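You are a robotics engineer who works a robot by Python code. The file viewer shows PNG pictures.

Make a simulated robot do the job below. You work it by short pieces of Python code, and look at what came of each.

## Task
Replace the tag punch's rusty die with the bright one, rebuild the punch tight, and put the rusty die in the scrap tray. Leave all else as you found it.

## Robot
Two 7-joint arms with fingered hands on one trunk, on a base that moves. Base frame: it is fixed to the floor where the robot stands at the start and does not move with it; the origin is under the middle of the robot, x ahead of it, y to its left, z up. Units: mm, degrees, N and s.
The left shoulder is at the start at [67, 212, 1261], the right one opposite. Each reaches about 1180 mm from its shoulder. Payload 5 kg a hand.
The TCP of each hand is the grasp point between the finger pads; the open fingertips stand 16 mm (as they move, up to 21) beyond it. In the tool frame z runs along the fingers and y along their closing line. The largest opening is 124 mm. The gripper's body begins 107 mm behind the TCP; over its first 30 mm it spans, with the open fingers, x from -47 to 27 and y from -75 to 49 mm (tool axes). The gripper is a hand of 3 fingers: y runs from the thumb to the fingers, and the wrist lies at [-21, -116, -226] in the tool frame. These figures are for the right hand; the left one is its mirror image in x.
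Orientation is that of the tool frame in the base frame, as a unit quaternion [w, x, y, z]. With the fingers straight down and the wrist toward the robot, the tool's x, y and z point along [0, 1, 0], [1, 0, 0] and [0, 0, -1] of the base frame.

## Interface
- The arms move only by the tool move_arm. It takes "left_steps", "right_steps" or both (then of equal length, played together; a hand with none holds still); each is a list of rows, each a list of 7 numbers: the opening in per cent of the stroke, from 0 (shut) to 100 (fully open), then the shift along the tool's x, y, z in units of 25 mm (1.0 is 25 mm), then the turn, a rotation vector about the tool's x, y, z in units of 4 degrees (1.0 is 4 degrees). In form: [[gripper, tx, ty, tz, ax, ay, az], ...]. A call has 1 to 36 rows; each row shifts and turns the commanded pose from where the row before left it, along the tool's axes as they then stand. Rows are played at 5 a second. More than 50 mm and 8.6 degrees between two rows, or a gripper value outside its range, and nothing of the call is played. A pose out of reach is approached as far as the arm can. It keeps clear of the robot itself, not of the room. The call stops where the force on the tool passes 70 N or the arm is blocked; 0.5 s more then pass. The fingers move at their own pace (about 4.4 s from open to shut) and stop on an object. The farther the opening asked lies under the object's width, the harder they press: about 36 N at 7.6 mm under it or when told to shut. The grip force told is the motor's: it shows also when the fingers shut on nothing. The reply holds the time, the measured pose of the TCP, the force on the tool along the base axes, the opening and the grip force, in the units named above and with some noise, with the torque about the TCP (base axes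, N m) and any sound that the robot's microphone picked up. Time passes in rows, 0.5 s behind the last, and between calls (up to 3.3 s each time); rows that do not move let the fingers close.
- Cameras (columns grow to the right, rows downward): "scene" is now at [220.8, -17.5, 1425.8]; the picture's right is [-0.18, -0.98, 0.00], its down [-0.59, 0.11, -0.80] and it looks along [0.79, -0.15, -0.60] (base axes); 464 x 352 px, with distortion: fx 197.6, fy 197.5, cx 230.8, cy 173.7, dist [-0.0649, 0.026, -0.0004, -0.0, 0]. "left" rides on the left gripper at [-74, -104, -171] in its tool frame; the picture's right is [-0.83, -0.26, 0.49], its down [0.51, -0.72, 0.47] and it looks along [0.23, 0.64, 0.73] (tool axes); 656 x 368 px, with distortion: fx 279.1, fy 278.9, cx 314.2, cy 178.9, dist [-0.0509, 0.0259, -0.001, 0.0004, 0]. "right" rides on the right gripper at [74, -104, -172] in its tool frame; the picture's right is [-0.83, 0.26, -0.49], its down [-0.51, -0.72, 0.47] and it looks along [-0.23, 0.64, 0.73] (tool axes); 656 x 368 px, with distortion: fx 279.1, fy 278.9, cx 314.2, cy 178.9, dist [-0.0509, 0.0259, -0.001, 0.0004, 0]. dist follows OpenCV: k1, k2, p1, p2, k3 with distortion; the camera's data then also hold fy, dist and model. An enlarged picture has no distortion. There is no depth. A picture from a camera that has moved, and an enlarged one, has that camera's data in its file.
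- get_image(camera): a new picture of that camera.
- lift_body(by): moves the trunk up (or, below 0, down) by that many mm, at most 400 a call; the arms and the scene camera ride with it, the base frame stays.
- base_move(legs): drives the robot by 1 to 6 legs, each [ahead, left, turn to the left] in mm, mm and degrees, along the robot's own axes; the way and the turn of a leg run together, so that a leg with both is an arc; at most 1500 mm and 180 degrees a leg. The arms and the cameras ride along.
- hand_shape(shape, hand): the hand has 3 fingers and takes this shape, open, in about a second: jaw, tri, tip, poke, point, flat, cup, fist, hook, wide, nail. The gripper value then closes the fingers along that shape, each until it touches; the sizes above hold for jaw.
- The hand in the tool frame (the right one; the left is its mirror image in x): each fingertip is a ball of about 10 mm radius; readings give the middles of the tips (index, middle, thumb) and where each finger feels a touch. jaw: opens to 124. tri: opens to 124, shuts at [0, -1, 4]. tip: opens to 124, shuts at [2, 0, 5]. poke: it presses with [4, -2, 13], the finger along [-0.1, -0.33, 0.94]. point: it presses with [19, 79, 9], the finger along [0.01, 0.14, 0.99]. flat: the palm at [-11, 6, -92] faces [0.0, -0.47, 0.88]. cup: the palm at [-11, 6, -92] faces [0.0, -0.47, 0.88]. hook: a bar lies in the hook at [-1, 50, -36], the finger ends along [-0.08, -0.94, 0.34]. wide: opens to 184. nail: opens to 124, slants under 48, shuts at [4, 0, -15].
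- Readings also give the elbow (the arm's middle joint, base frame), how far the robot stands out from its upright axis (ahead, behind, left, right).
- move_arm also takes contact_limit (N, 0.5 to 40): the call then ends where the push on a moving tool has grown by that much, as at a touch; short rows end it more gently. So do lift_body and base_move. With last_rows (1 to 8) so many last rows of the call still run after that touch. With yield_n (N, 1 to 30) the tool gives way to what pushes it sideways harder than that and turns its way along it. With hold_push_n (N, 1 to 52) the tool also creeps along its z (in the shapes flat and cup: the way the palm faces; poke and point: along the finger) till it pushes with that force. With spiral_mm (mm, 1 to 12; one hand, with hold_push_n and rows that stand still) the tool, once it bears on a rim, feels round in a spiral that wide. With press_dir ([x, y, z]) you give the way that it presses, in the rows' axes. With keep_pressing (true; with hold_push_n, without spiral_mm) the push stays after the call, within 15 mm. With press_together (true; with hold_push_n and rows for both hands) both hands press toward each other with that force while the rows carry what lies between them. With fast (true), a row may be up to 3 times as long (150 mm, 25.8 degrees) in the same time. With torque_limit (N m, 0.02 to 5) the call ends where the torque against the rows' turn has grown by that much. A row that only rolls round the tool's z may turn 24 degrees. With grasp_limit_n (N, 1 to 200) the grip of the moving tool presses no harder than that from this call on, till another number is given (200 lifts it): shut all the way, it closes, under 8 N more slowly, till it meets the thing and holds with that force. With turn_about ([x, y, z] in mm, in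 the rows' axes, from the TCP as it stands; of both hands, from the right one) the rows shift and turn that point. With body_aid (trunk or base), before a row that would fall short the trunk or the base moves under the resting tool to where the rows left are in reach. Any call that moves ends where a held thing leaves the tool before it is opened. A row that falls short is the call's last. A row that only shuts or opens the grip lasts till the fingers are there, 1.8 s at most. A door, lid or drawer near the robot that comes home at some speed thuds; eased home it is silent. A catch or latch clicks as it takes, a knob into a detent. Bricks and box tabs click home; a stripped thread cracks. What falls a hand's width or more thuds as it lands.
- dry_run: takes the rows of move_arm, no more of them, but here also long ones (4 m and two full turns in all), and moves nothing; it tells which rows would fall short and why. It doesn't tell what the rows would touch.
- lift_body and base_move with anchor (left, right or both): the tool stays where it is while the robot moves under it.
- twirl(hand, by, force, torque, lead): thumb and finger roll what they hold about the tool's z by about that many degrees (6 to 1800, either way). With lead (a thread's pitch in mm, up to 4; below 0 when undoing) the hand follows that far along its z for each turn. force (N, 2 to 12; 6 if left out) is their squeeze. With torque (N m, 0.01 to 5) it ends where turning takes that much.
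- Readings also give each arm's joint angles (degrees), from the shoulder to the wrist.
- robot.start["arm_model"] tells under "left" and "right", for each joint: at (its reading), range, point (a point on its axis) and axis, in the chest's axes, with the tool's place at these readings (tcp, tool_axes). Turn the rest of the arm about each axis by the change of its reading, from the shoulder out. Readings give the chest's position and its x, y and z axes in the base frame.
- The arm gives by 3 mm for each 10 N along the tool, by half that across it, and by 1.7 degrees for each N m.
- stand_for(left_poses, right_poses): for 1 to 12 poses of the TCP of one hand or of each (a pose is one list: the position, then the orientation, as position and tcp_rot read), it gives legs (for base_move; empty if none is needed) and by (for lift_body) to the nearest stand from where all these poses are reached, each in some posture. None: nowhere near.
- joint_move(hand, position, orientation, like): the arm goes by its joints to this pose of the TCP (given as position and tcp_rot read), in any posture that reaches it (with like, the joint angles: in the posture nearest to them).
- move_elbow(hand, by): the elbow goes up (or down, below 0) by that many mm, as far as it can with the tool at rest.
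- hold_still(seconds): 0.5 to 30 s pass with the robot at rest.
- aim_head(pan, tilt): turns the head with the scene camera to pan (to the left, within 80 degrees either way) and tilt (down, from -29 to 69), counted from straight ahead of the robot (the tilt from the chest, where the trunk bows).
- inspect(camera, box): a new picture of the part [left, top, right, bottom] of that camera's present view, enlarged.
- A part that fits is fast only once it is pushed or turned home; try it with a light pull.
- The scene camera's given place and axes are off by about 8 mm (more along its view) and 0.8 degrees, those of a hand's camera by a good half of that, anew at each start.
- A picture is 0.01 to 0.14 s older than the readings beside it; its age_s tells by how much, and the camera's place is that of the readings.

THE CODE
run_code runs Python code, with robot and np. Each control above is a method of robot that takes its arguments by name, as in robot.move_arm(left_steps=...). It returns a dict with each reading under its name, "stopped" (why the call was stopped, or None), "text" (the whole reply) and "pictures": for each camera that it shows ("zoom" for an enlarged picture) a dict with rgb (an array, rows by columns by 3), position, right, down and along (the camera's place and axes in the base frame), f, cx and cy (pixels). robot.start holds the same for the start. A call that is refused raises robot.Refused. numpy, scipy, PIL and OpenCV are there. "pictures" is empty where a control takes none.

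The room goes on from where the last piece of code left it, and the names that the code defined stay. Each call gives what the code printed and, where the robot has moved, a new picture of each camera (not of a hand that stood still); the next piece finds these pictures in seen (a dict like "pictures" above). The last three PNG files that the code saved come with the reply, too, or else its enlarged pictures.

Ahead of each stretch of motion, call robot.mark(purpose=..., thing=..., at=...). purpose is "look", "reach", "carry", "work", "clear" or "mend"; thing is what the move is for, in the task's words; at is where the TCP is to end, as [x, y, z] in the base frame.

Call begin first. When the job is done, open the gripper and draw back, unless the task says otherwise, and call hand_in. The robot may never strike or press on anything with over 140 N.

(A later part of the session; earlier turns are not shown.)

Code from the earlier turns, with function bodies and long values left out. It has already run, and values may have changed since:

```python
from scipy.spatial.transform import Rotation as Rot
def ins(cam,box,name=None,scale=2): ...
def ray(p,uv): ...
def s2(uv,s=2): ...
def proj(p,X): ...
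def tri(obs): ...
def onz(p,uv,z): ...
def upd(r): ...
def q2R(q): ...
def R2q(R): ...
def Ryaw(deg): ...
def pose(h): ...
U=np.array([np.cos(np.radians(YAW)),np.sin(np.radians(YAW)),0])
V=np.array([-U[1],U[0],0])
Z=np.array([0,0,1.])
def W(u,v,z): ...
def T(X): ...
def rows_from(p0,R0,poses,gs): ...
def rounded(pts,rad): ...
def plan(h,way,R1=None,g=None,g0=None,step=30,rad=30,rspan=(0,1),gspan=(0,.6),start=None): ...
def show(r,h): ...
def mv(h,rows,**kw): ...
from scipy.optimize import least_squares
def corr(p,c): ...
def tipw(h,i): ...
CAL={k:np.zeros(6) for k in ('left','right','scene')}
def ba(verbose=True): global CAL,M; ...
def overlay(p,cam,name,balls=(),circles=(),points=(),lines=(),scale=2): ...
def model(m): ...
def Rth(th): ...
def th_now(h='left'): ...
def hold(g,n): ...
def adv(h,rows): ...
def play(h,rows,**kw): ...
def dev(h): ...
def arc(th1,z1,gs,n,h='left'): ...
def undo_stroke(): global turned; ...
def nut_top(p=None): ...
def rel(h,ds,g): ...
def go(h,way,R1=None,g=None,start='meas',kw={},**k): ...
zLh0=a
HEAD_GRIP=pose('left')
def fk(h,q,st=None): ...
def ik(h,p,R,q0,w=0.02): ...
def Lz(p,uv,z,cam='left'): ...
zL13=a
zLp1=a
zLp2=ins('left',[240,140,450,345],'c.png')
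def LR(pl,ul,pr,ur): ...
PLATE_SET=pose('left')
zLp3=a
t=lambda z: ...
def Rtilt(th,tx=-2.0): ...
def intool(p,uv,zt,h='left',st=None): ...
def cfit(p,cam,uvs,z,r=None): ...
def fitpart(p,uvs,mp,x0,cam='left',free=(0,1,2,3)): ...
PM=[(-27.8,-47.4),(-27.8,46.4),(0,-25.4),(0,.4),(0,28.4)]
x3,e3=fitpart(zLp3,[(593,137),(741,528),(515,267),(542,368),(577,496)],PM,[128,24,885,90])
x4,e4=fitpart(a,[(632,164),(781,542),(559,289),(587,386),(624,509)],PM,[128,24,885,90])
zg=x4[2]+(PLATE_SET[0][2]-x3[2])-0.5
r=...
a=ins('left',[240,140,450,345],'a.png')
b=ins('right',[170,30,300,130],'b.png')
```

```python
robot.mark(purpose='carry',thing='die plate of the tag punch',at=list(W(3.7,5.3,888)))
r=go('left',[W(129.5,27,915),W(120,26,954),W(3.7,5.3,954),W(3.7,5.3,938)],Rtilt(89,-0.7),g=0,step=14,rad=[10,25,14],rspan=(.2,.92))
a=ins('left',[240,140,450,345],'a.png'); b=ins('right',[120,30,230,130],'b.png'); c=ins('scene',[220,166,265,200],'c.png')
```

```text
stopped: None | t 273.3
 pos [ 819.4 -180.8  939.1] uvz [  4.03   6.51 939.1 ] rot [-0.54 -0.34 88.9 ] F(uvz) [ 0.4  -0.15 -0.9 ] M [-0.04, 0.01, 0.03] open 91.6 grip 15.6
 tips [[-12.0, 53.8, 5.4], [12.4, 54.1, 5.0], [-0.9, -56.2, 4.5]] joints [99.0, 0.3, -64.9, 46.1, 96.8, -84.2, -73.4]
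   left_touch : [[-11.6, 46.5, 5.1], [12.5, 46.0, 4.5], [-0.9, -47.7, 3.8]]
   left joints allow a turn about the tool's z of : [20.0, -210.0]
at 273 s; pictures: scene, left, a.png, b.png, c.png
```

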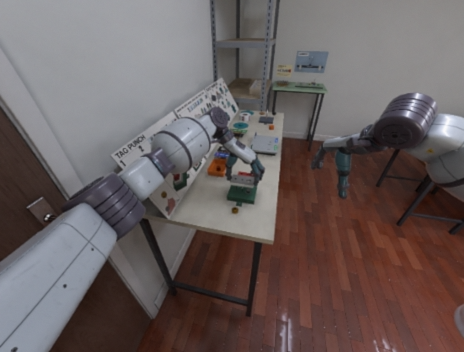

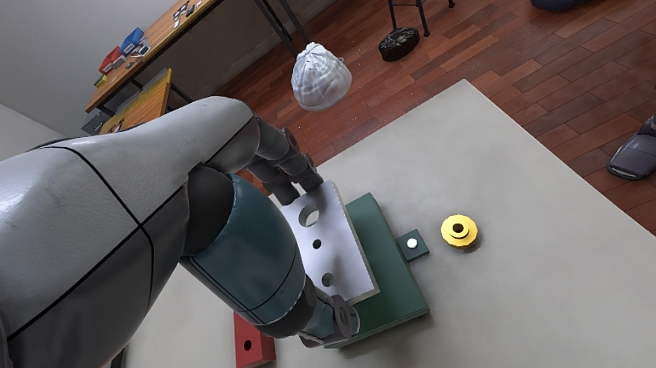

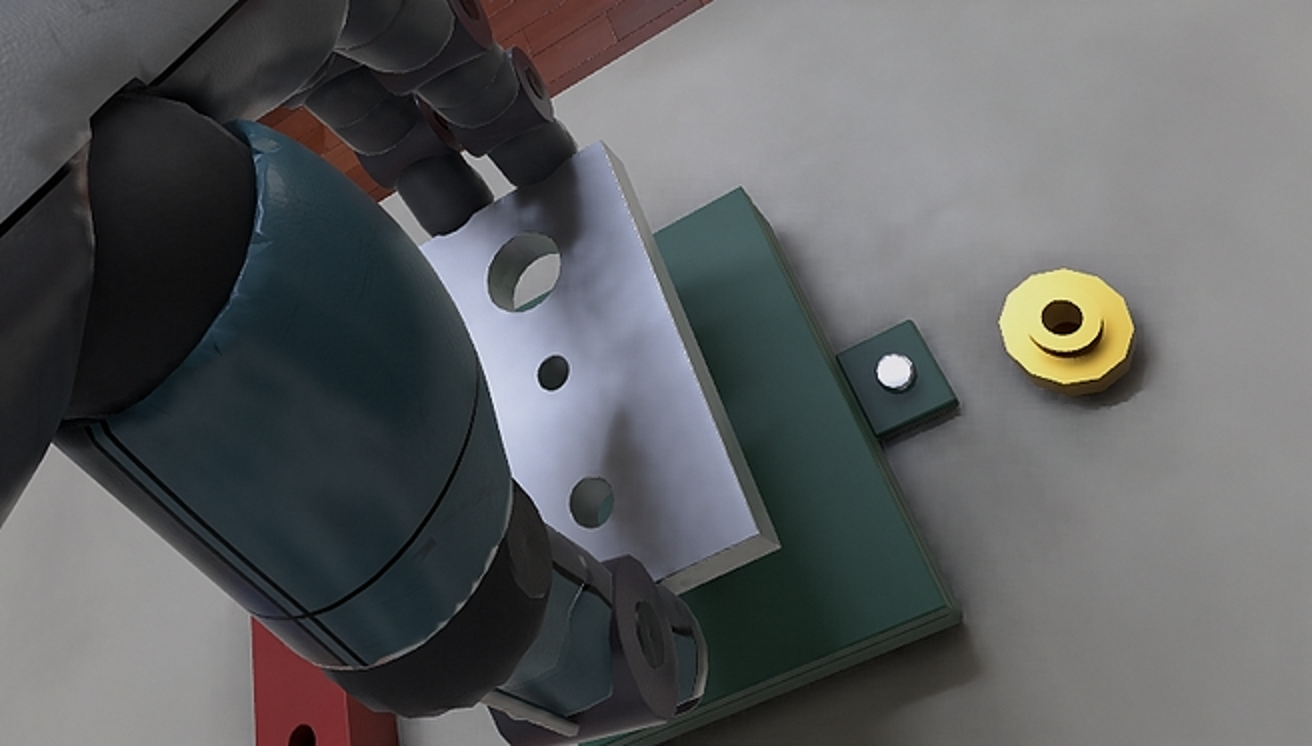

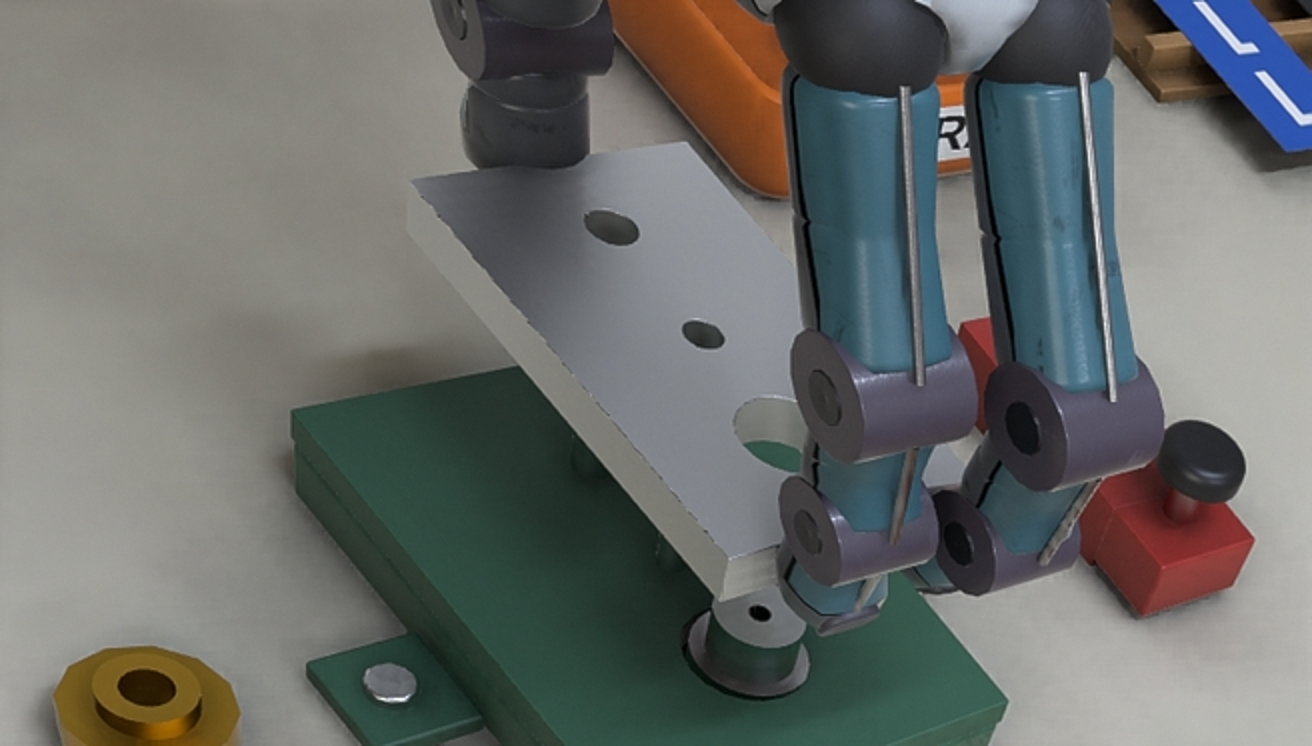

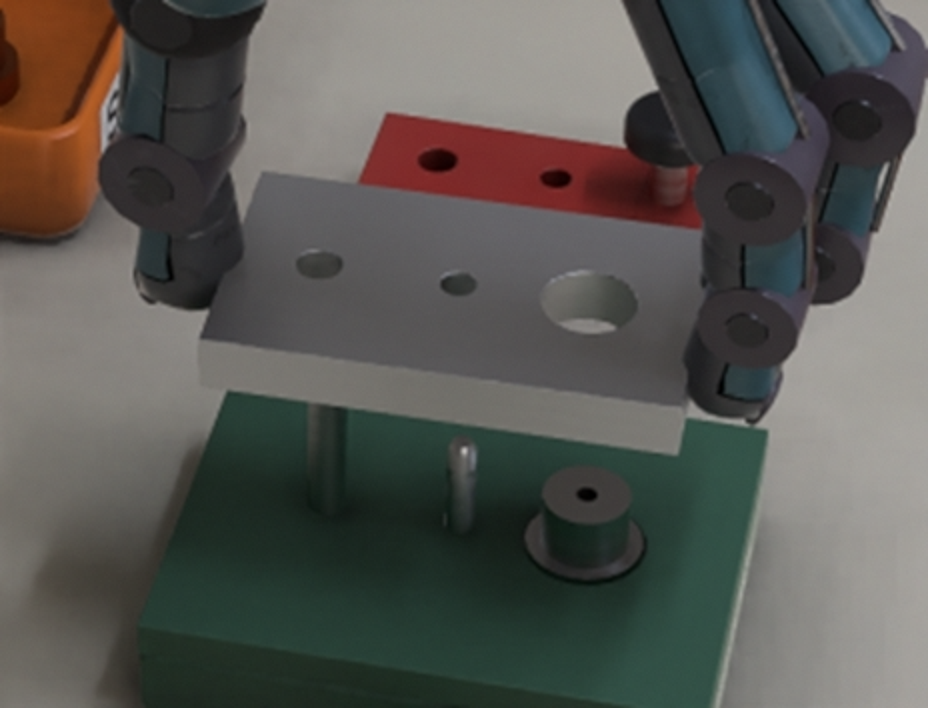

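```python
bolt=T(tri([(corr(zL13,CAL['left']),s2((842,326))),(corr(b,CAL['right']),s2((390,682)))])[0]); print(bolt)
BM=[(-44.7,-57.2,0),(-44.7,57.2,0)]
def relp(p,pl,bs,zb=872.0):
    xb,eb=fitpart(p,bs,BM,[3,5,zb,0],free=(0,1,3)); xb2,_=fitpart(p,bs,BM,[3,5,zb,0]); xp,ep=fitpart(p,pl,PM,[3,5,900,0])
    print('base',xb,eb,'free',xb2,'plate',xp,ep,'rel',xp-xb,'relfree',xp-xb2)
relp(zLp1,[(592,137),(741,528),(515,267),(542,368),(579,496)],[(679,119),(906,570)])
relp(zLp2,[(592,137),(741,528),(515,267),(542,368),(579,496)],[(737,193),(948,603)])
relp(a,[(602,141),(758,533),(524,272),(553,372),(591,502)],[(741,186),(950,605)])
def reg(p,cam,uvs,keys):
    D=model(M); q=corr(p,CAL[cam]); ob=np.array([s2(u) for u in uvs]); X=np.array([D[k] for k in keys])
    d=(ob-proj(q,X)).mean(0); q['cx']=q['cx']+d[0]; q['cy']=q['cy']+d[1]; return q
qR=reg(b,'right',[(291,411),(1007,701)],['b_nl','b_fr']); qS=reg(c,'scene',[(139,626),(768,431)],['b_nl','b_fr'])
for ur,us in [((611,227),(319,264)),((703,334),(458,283))]:
    X,e=tri([(qR,s2(ur)),(qS,s2(us))]); print(T(X),e)
print('pins',T(model(M)['nut']),T(model(M)['dow']))
```

```text
[-53.66   7.36 854.5 ]
base [  3.76   6.99 872.     0.68] 0.69 free [  3.56   7.58 873.71   0.7 ] plate [  4.89   6.32 895.9   -0.58] 0.33 rel [ 1.13 -0.67 23.9  -1.25] relfree [ 1.33 -1.26 22.19 -1.27]
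base [  3.06   6.14 872.     0.43] 0.33 free [  3.17   5.82 870.94   0.43] plate [  3.85   5.41 936.11  -0.59] 0.32 rel [ 0.79 -0.72 64.11 -1.02] relfree [ 0.68 -0.41 65.17 -1.02]
base [  3.95   6.45 872.     0.43] 0.75 free [  3.7    7.13 874.35   0.43] plate [  4.01   7.86 935.08   0.6 ] 0.39 rel [ 0.06  1.41 63.08  0.17] relfree [ 0.31  0.73 60.74  0.17]
[  2.57  34.95 935.46] [0.1, 0.1]
[  3.23   7.   935.23] [0.1, 0.1]
pins [  3.22  32.68 921.68] [  3.28   4.69 906.49]
at 273 s; pictures: none, as the robot has not moved
```

```python
r=play('left',rel('left',[U*.5-V*1.8-Z*.5,-Z*1.5,-Z*1.5,-Z*1.5,-Z*1.5,-Z*2,-Z*3,-Z*4,-Z*4,-Z*3,-Z*2],0),contact_limit=4); show(r,'left')
a=ins('left',[240,140,450,345],'a.png'); b=ins('right',[120,30,230,130],'b.png'); c=ins('scene',[220,166,265,200],'c.png')
```

```text
stopped: None | t 275.9
 pos [ 817.9 -183.2  914.2] uvz [  3.68   3.7  914.2 ] rot [-0.54 -0.34 88.9 ] F(uvz) [ 0.41  0.3  -1.1 ] M [0.01, 0.01, -0.01] open 91.5 grip 16.3
 tips [[-12.4, 52.1, 5.0], [12.0, 54.5, 5.0], [-0.9, -56.2, 4.5]] joints [97.6, -0.4, -65.0, 44.7, 95.9, -83.3, -75.0]
   left_touch : [[-12.4, 46.0, 5.4], [12.3, 45.8, 4.8], [-0.8, -48.0, 3.7]]
   left joints allow a turn about the tool's z of : [20.0, -210.0]
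at 276 s; pictures: scene, left, a.png, b.png, c.png
```

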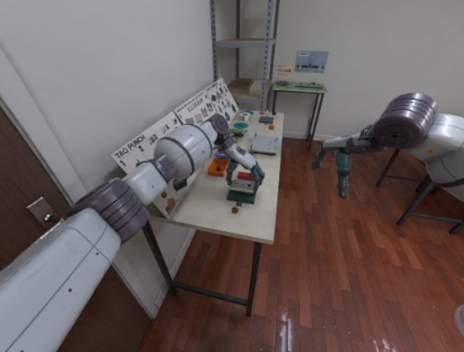

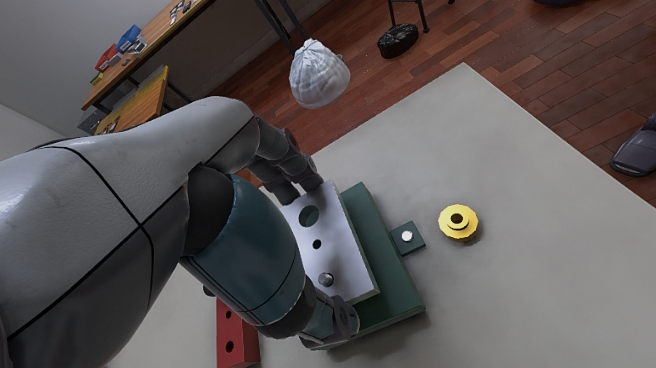

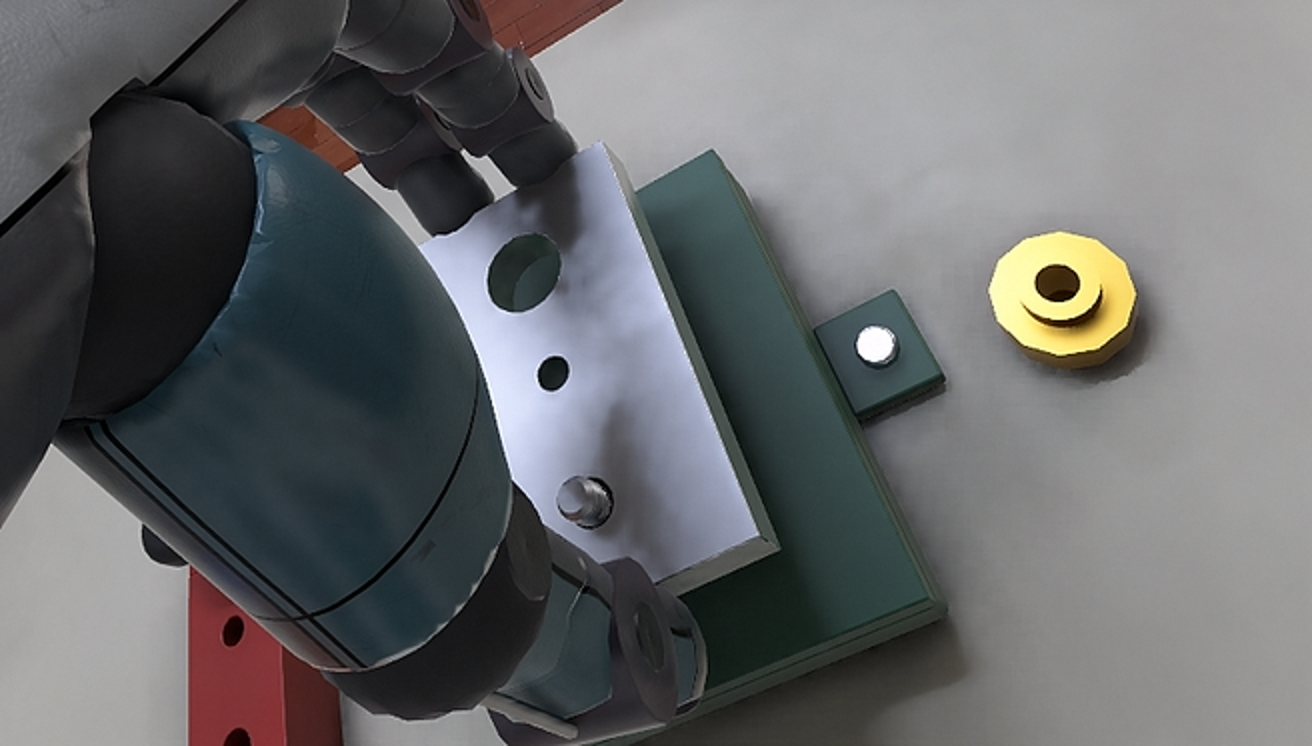

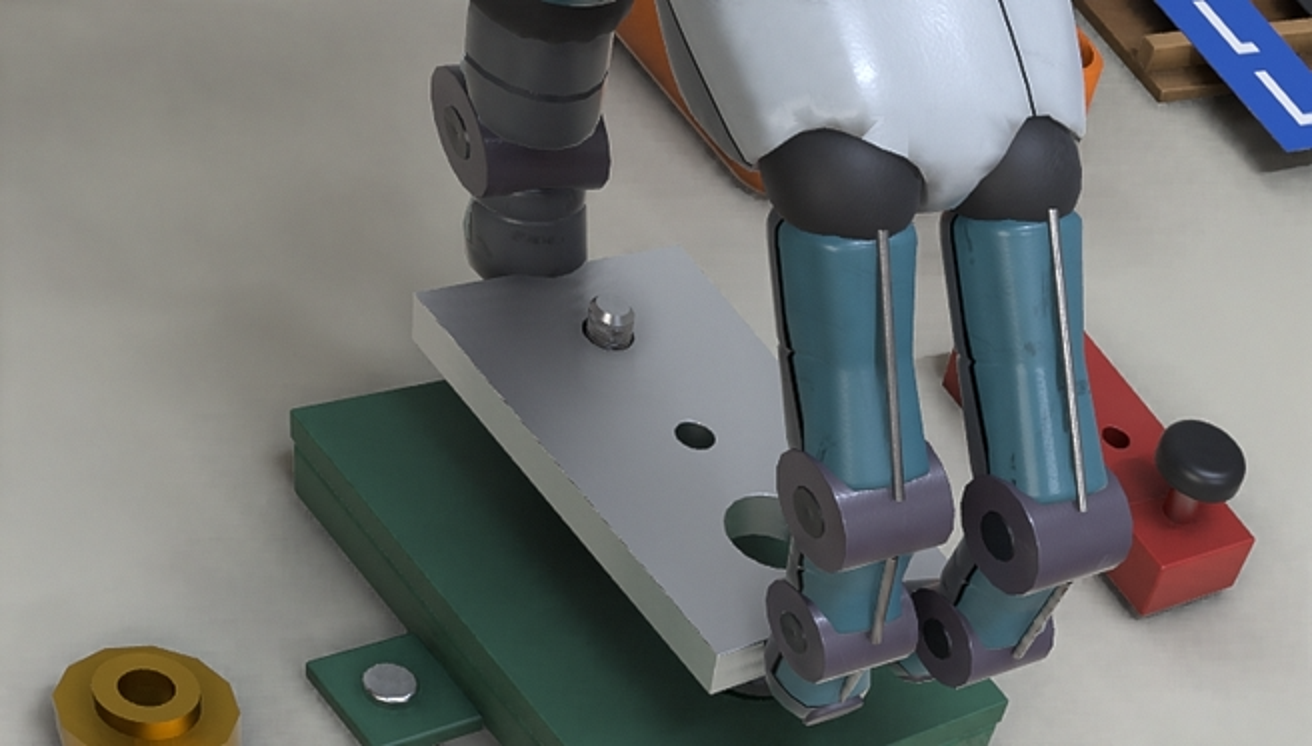

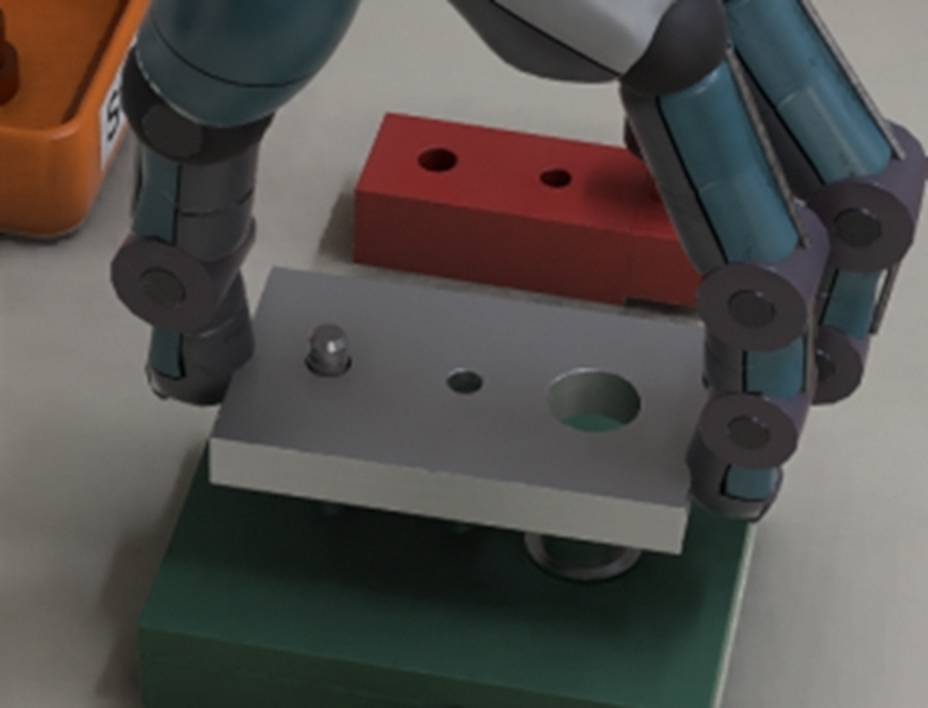

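```python
r=play('left',rel('left',[U*.3+V*.3-Z*1,-Z*1.5,-Z*2,-Z*2.5,-Z*3,-Z*2.5,-Z*1.5,-Z*1.5,-Z*1.5,-Z*2,-Z*2,-Z*2,-Z*1.5,-Z*1.2,-Z*1,-Z*1,-Z*1,-Z*1],0),contact_limit=4); show(r,'left')
a=ins('left',[240,140,450,345],'a.png'); b=ins('right',[120,50,230,150],'b.png'); c=ins('scene',[220,172,265,206],'c.png')
```

```text
stopped: stopped in row 12 (left hand): the force on the tool changed by as much as was asked; the commanded pose now lies on the row's line, as far along as the tool got | t 278.8
 pos [ 818.2 -184.6  895.6] uvz [  4.54   2.56 895.6 ] rot [-0.54 -0.34 88.9 ] F(uvz) [-1.78  0.5  -2.4 ] M [0.01, -0.03, 0.06] open 89.6 grip 16.2
 tips [[-12.4, 52.1, 5.0], [11.8, 53.2, 5.2], [1.0, -55.9, 3.8]] joints [96.5, -1.0, -64.9, 43.3, 95.1, -82.6, -76.3]
   left_touch : [[-12.7, 45.9, 5.1], [13.8, 46.3, 5.0], [-0.6, -48.2, 4.0]]
   left joints allow a turn about the tool's z of : [20.0, -210.0]
   stopped in row 12 (left hand) : the force on the tool changed by as much as was asked; the commanded pose now lies on the row's line, as far along as the tool got
at 279 s; pictures: scene, left, a.png, b.png, c.png
```

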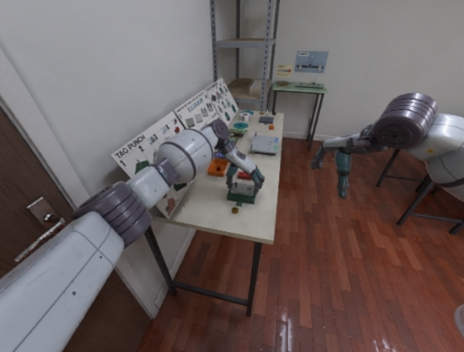

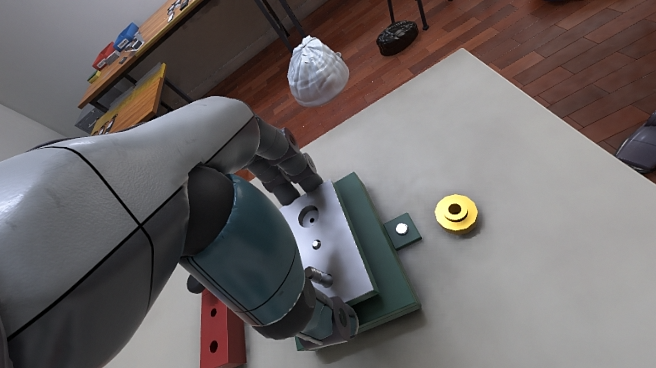

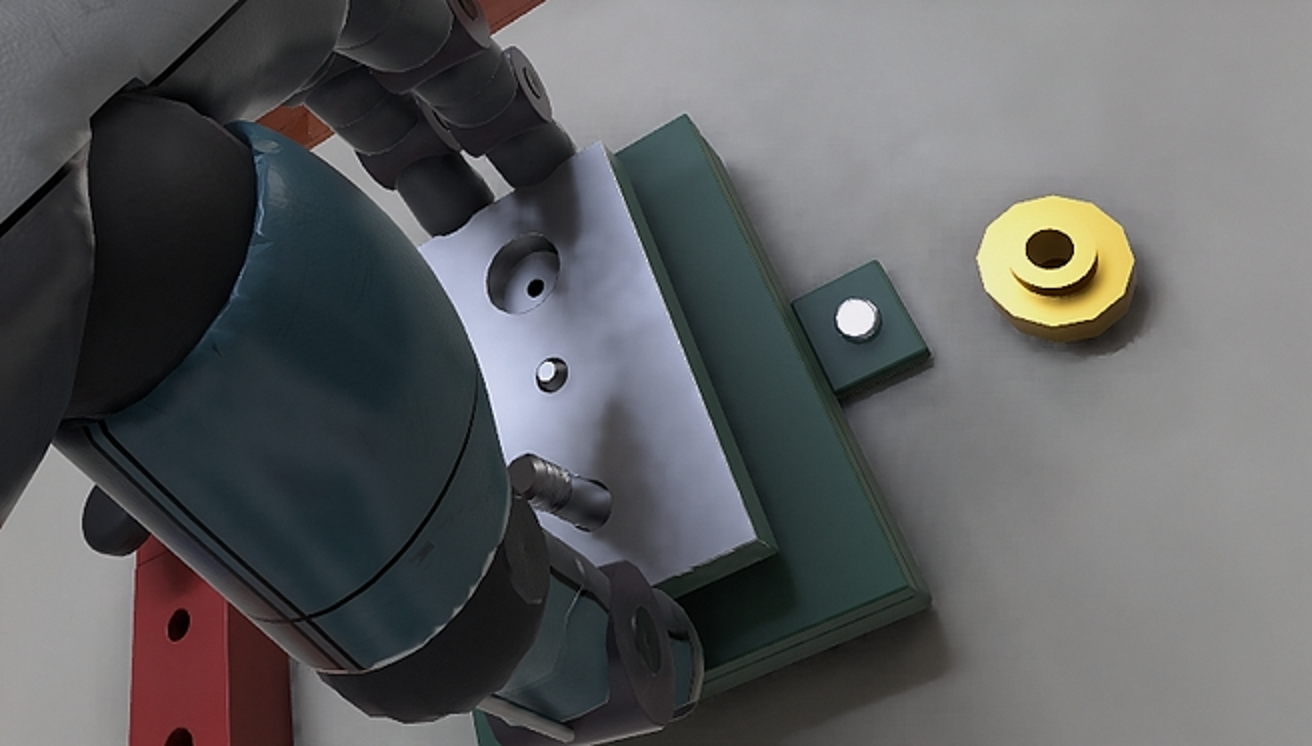

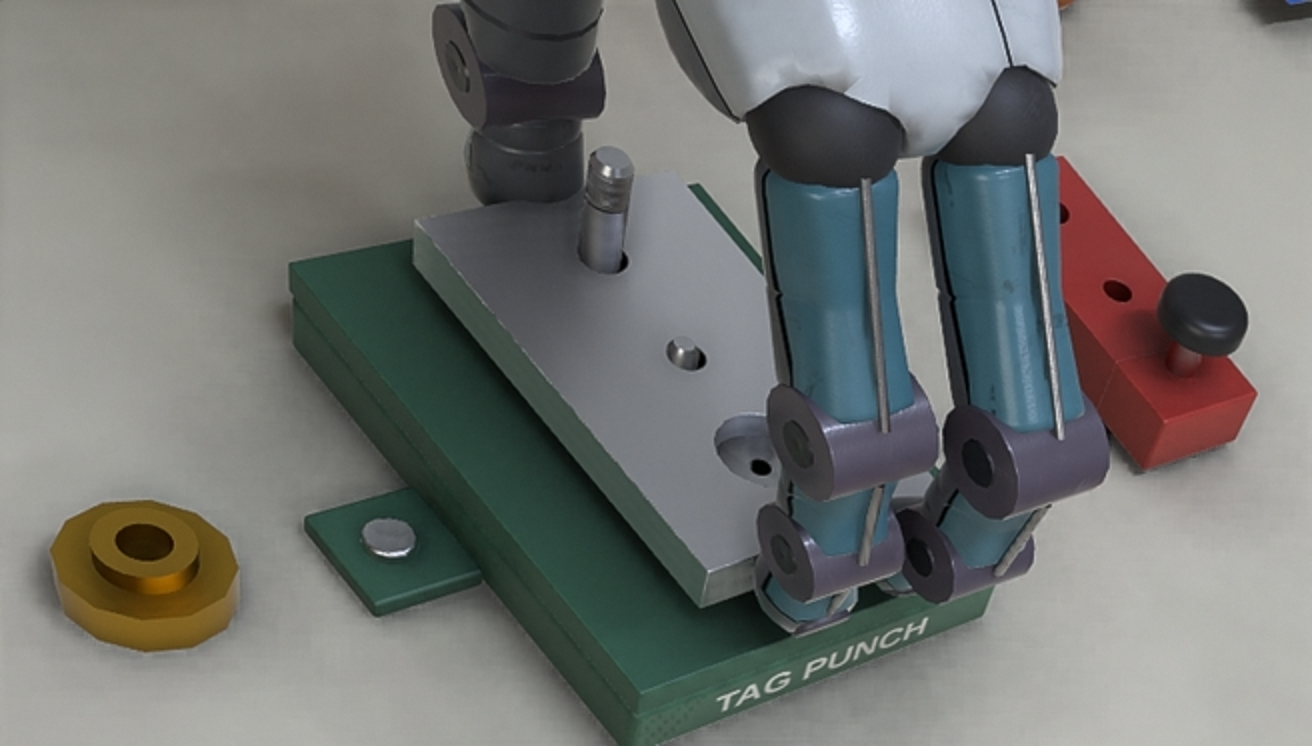

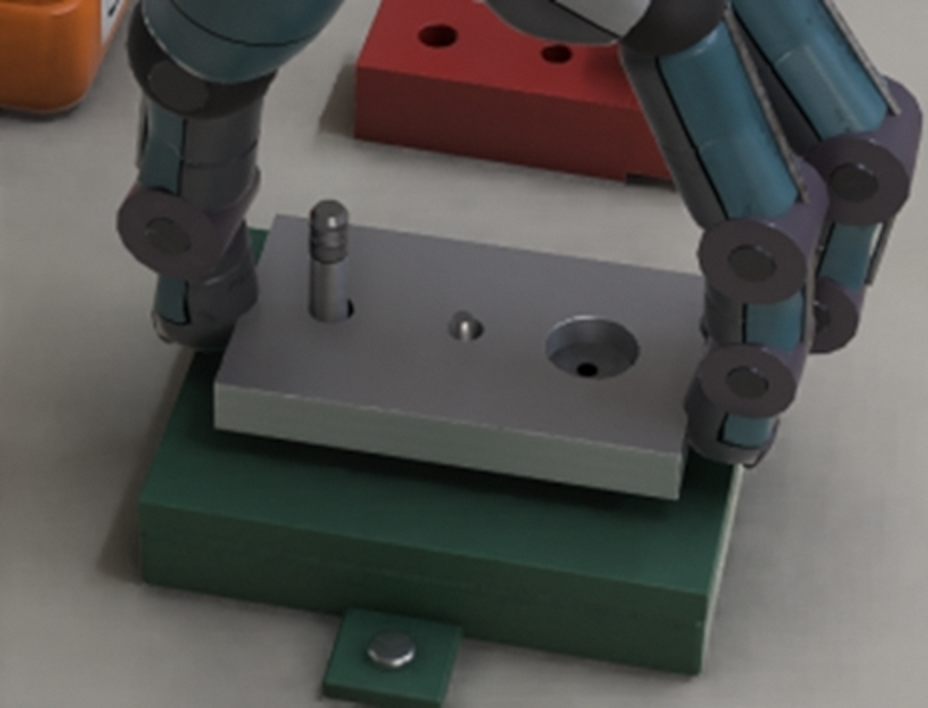

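```python
r=play('left',rel('left',[-U*.9+V*.8-Z*.5,-Z*1.5,-Z*1.5,-Z*1.5]+[-Z*1]*6,0),contact_limit=5); show(r,'left')
a=ins('left',[240,140,450,345],'a.png'); c=ins('scene',[220,172,265,206],'c.png')
```

```text
stopped: stopped in row 9 (left hand): the force on the tool changed by as much as was asked; the commanded pose now lies on the row's line, as far along as the tool got | t 281.1
 pos [ 818.3 -185.1  888.9] uvz [  4.85   2.15 888.9 ] rot [-1.14 -0.58 88.9 ] F(uvz) [-0.04  0.31  0.1 ] M [-0.04, 0.01, -0.02] open 89.5 grip 16.1
 tips [[-12.4, 52.1, 5.0], [13.1, 53.5, 5.1], [1.0, -55.9, 3.8]] joints [95.9, -0.8, -64.6, 43.6, 94.9, -82.2, -76.7]
   left_touch : [[-12.1, 47.0, 4.3], [13.8, 46.7, 5.8], [0.2, -48.2, 3.8]]
   left joints allow a turn about the tool's z of : [20.0, -210.0]
   stopped in row 9 (left hand) : the force on the tool changed by as much as was asked; the commanded pose now lies on the row's line, as far along as the tool got
at 281 s; pictures: scene, left, a.png, c.png
```

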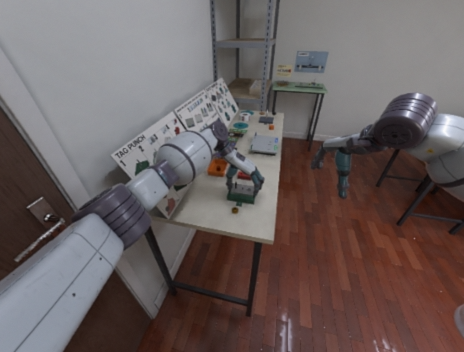

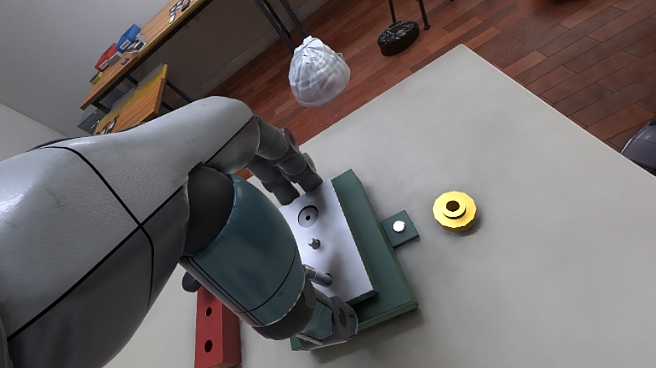

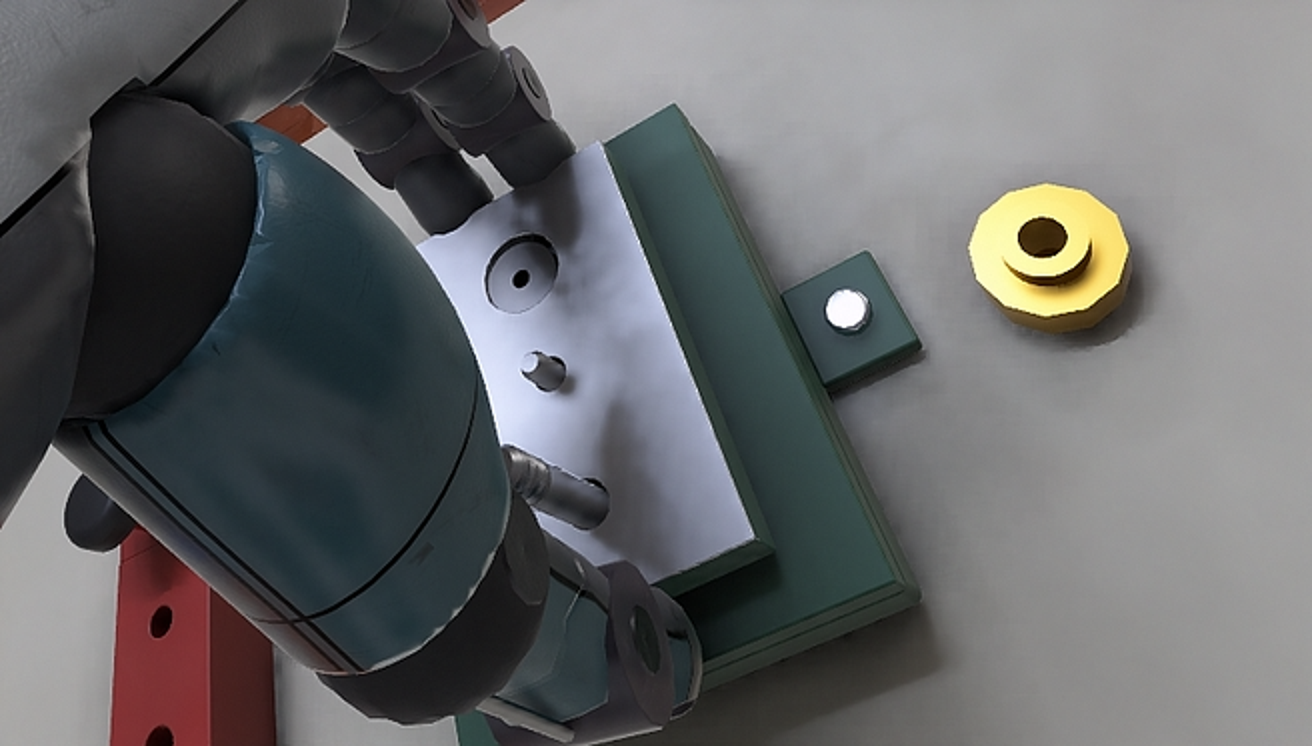

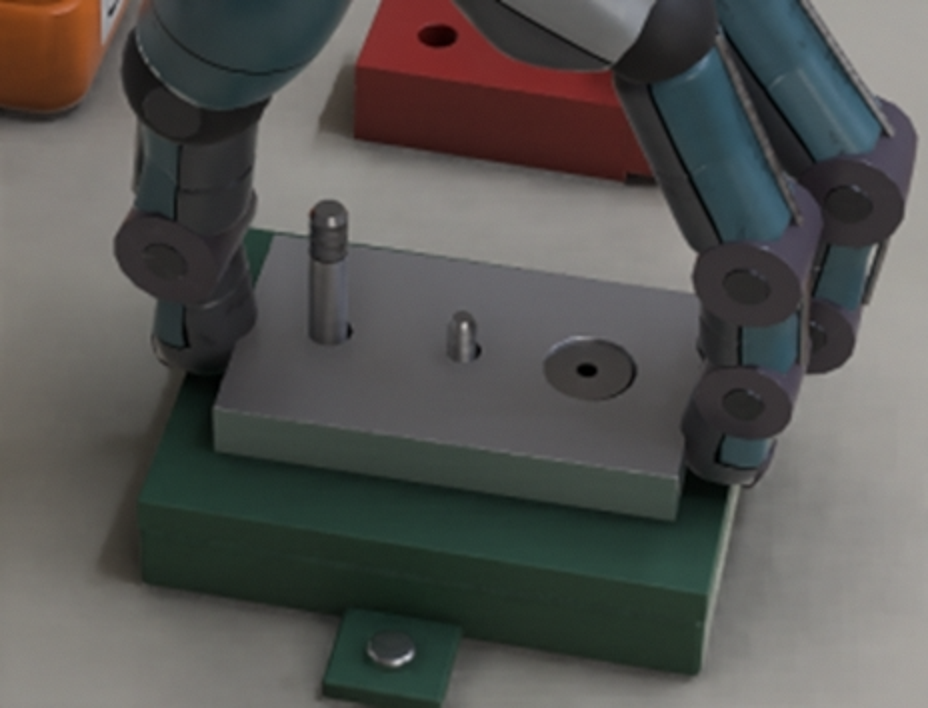

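```python
robot.mark(purpose='clear',thing='die plate of the tag punch',at=list(W(4.8,2.5,930)))
r=play('left',hold(83,1)); show(r,'left')
robot.mark(purpose='reach',thing='red head of the tag punch',at=list(W(129.5,7,868.5)))
r=go('left',[W(4.8,2.5,944),W(129.5,7,942),W(129.5,7,888)],Rtilt(0,-1),g=40,g0=83,gspan=(.35,.75),step=16,rad=[18,30],rspan=(.1,.7))
a=ins('left',[260,150,450,320],'a.png'); b=ins('right',[120,50,230,150],'b.png'); c=ins('scene',[220,172,265,206],'c.png')
```

```text
stopped: None | t 282.5
 pos [ 817.7 -183.1  888.6] uvz [  3.46   3.71 888.6 ] rot [-0.93 -0.44 88.9 ] F(uvz) [-0.19 -0.31 -0.5 ] M [0.03, 0.01, -0.02] open 102.6 grip 0.0
 tips [[-11.9, 61.1, 4.8], [13.1, 61.1, 5.4], [0.3, -62.3, 3.7]] joints [96.0, -0.7, -64.6, 43.6, 94.9, -82.3, -76.6]
   left_mean force : [0.22, 0.06, -0.03]
   right_mean force : [-0.03, 0.05, 0.04]
   left joints allow a turn about the tool's z of : [20.0, -210.0]
stopped: None | t 290.0
 pos [ 934.7 -234.8  887.2] uvz [131.34   6.3  887.2 ] rot [-1.02 -0.11  0.32] F(uvz) [ 0.04 -0.09 -0.8 ] M [-0.01, 0.0, -0.01] open 50.2 grip 0.0
 tips [[-12.3, 33.2, 4.8], [12.2, 33.2, 3.9], [0.2, -35.0, 2.9]] joints [102.3, -2.4, -85.4, 48.6, 57.0, -51.8, 33.4]
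   left joints allow a turn about the tool's z of : [40.0, -60.0]
at 290 s; pictures: scene, left, a.png, b.png, c.png
```

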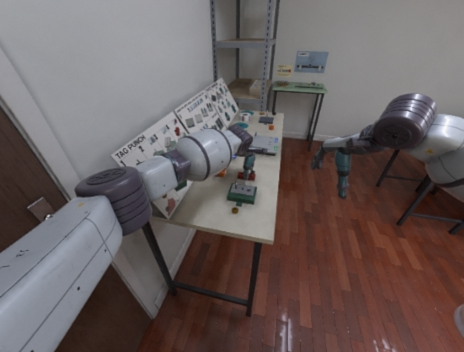

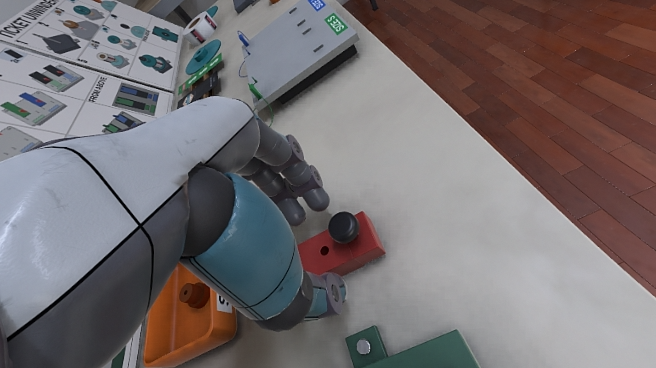

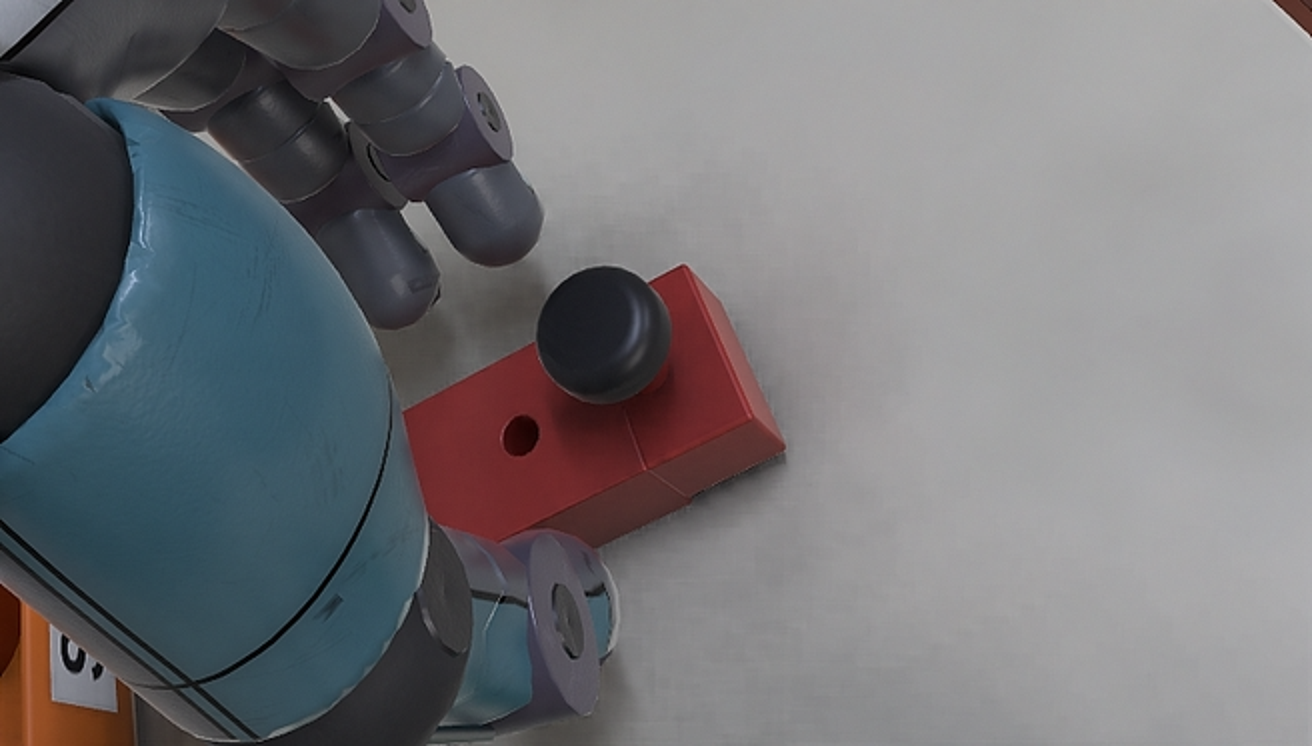

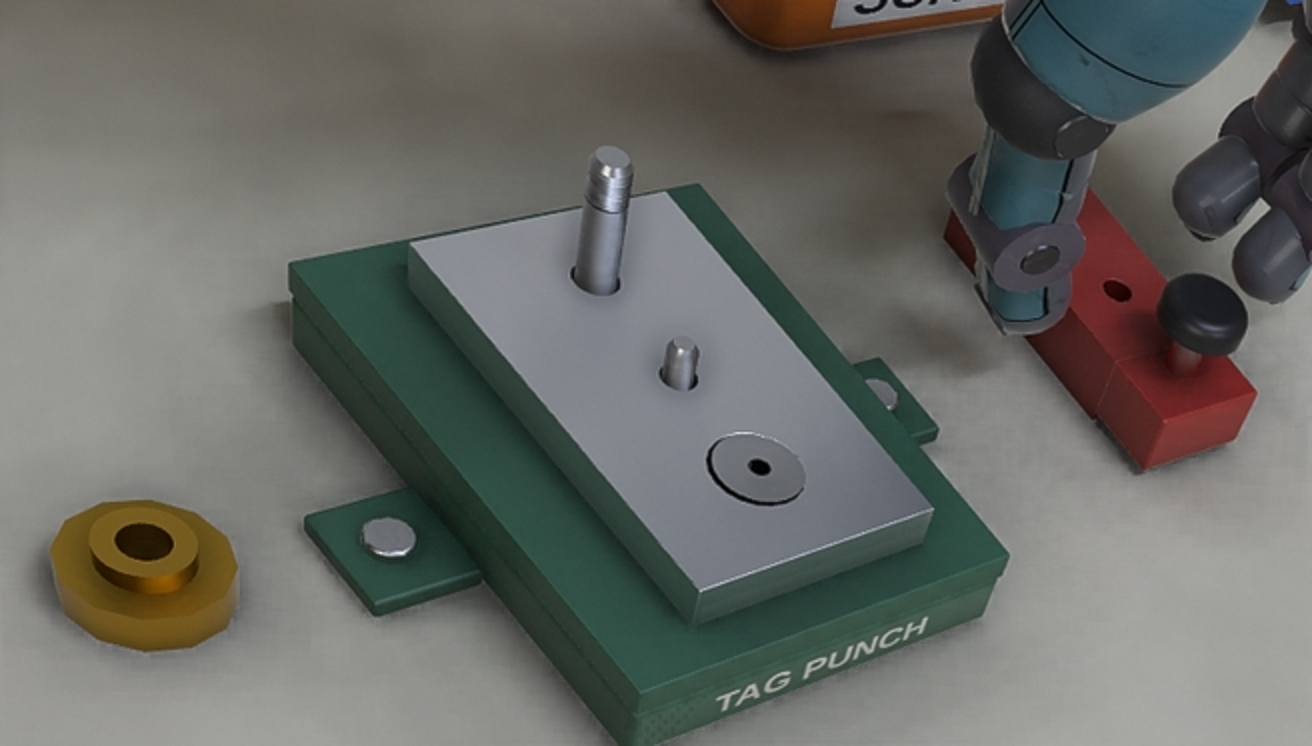

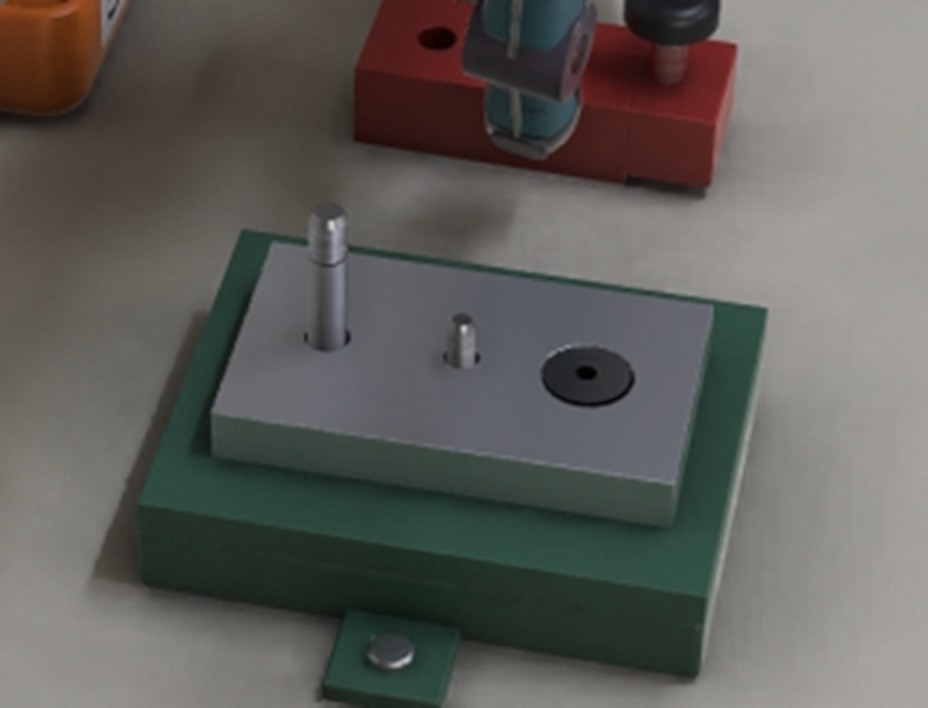

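```python
zR19=b; zS19=c
HM=[(15.5,-39.3),(-15.5,-39.3),(0,.4),(-15.5,-19.5)]
xh0,e=fitpart(zLh0,[(639,200),(707,359),(463,385),(595,414)],HM,[3,5,907,0]); print(xh0,e,T(HEAD_GRIP[0]))
xh,e=fitpart(a,[(685,264),(752,416),(520,436),(646,469)],HM,[129,7,871,0]); print(xh,e)
xh,e=fitpart(a,[(685,264),(752,416),(520,436),(646,469)],HM,[129,7,870.5,0],free=(0,1,3)); print(xh,e)
r=go('left',[W(xh[0]+.3,xh[1]+2.0,868.0)],Rtilt(-xh[3],-1),g=36,step=5,kw=dict(contact_limit=4))
if not r['stopped']: r=play('left',hold(0,4),grasp_limit_n=18); show(r,'left')
a=ins('left',[260,150,450,320],'a.png'); b=ins('right',[180,30,300,120],'b.png')
```

```text
[  2.98   5.05 906.83  -1.12] 0.27 [  1.92   6.3  903.1 ]
[127.17   6.94 870.94  -1.34] 0.2
[127.38   7.05 870.5   -1.33] 0.22
stopped: None | t 291.7
 pos [ 931.  -229.4  867.2] uvz [125.71   9.63 867.2 ] rot [-0.88  0.53  0.83] F(uvz) [-0.76  0.2   0.  ] M [0.03, 0.0, 0.02] open 43.8 grip 0.1
 tips [[-13.1, 30.5, 5.3], [11.1, 32.1, 5.4], [0.5, -32.2, 4.9]] joints [101.1, -2.0, -85.7, 48.9, 55.9, -51.0, 33.2]
   left joints allow a turn about the tool's z of : [40.0, -60.0]
stopped: None | t 293.4
 pos [ 931.  -229.5  867. ] uvz [125.75   9.54 867.  ] rot [-0.88  0.53  0.83] F(uvz) [-0.68 -0.43  0.  ] M [-0.01, 0.0, -0.01] open 29.1 grip 17.7
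 tips [[-12.4, 23.8, 4.6], [12.3, 25.4, 4.4], [0.1, -23.4, 2.9]] joints [101.0, -2.0, -85.7, 48.9, 56.0, -51.0, 33.2]
   left_mean force : [-0.28, -0.12, 0.09]
   left_touch : [[-11.8, 17.1, 4.8], [13.5, 17.3, 4.2], [-0.4, -14.5, 2.7]]
   right_mean force : [0.13, 0.11, 0.06]
   left joints allow a turn about the tool's z of : [40.0, -60.0]
at 293 s; pictures: scene, left, a.png, b.png
```

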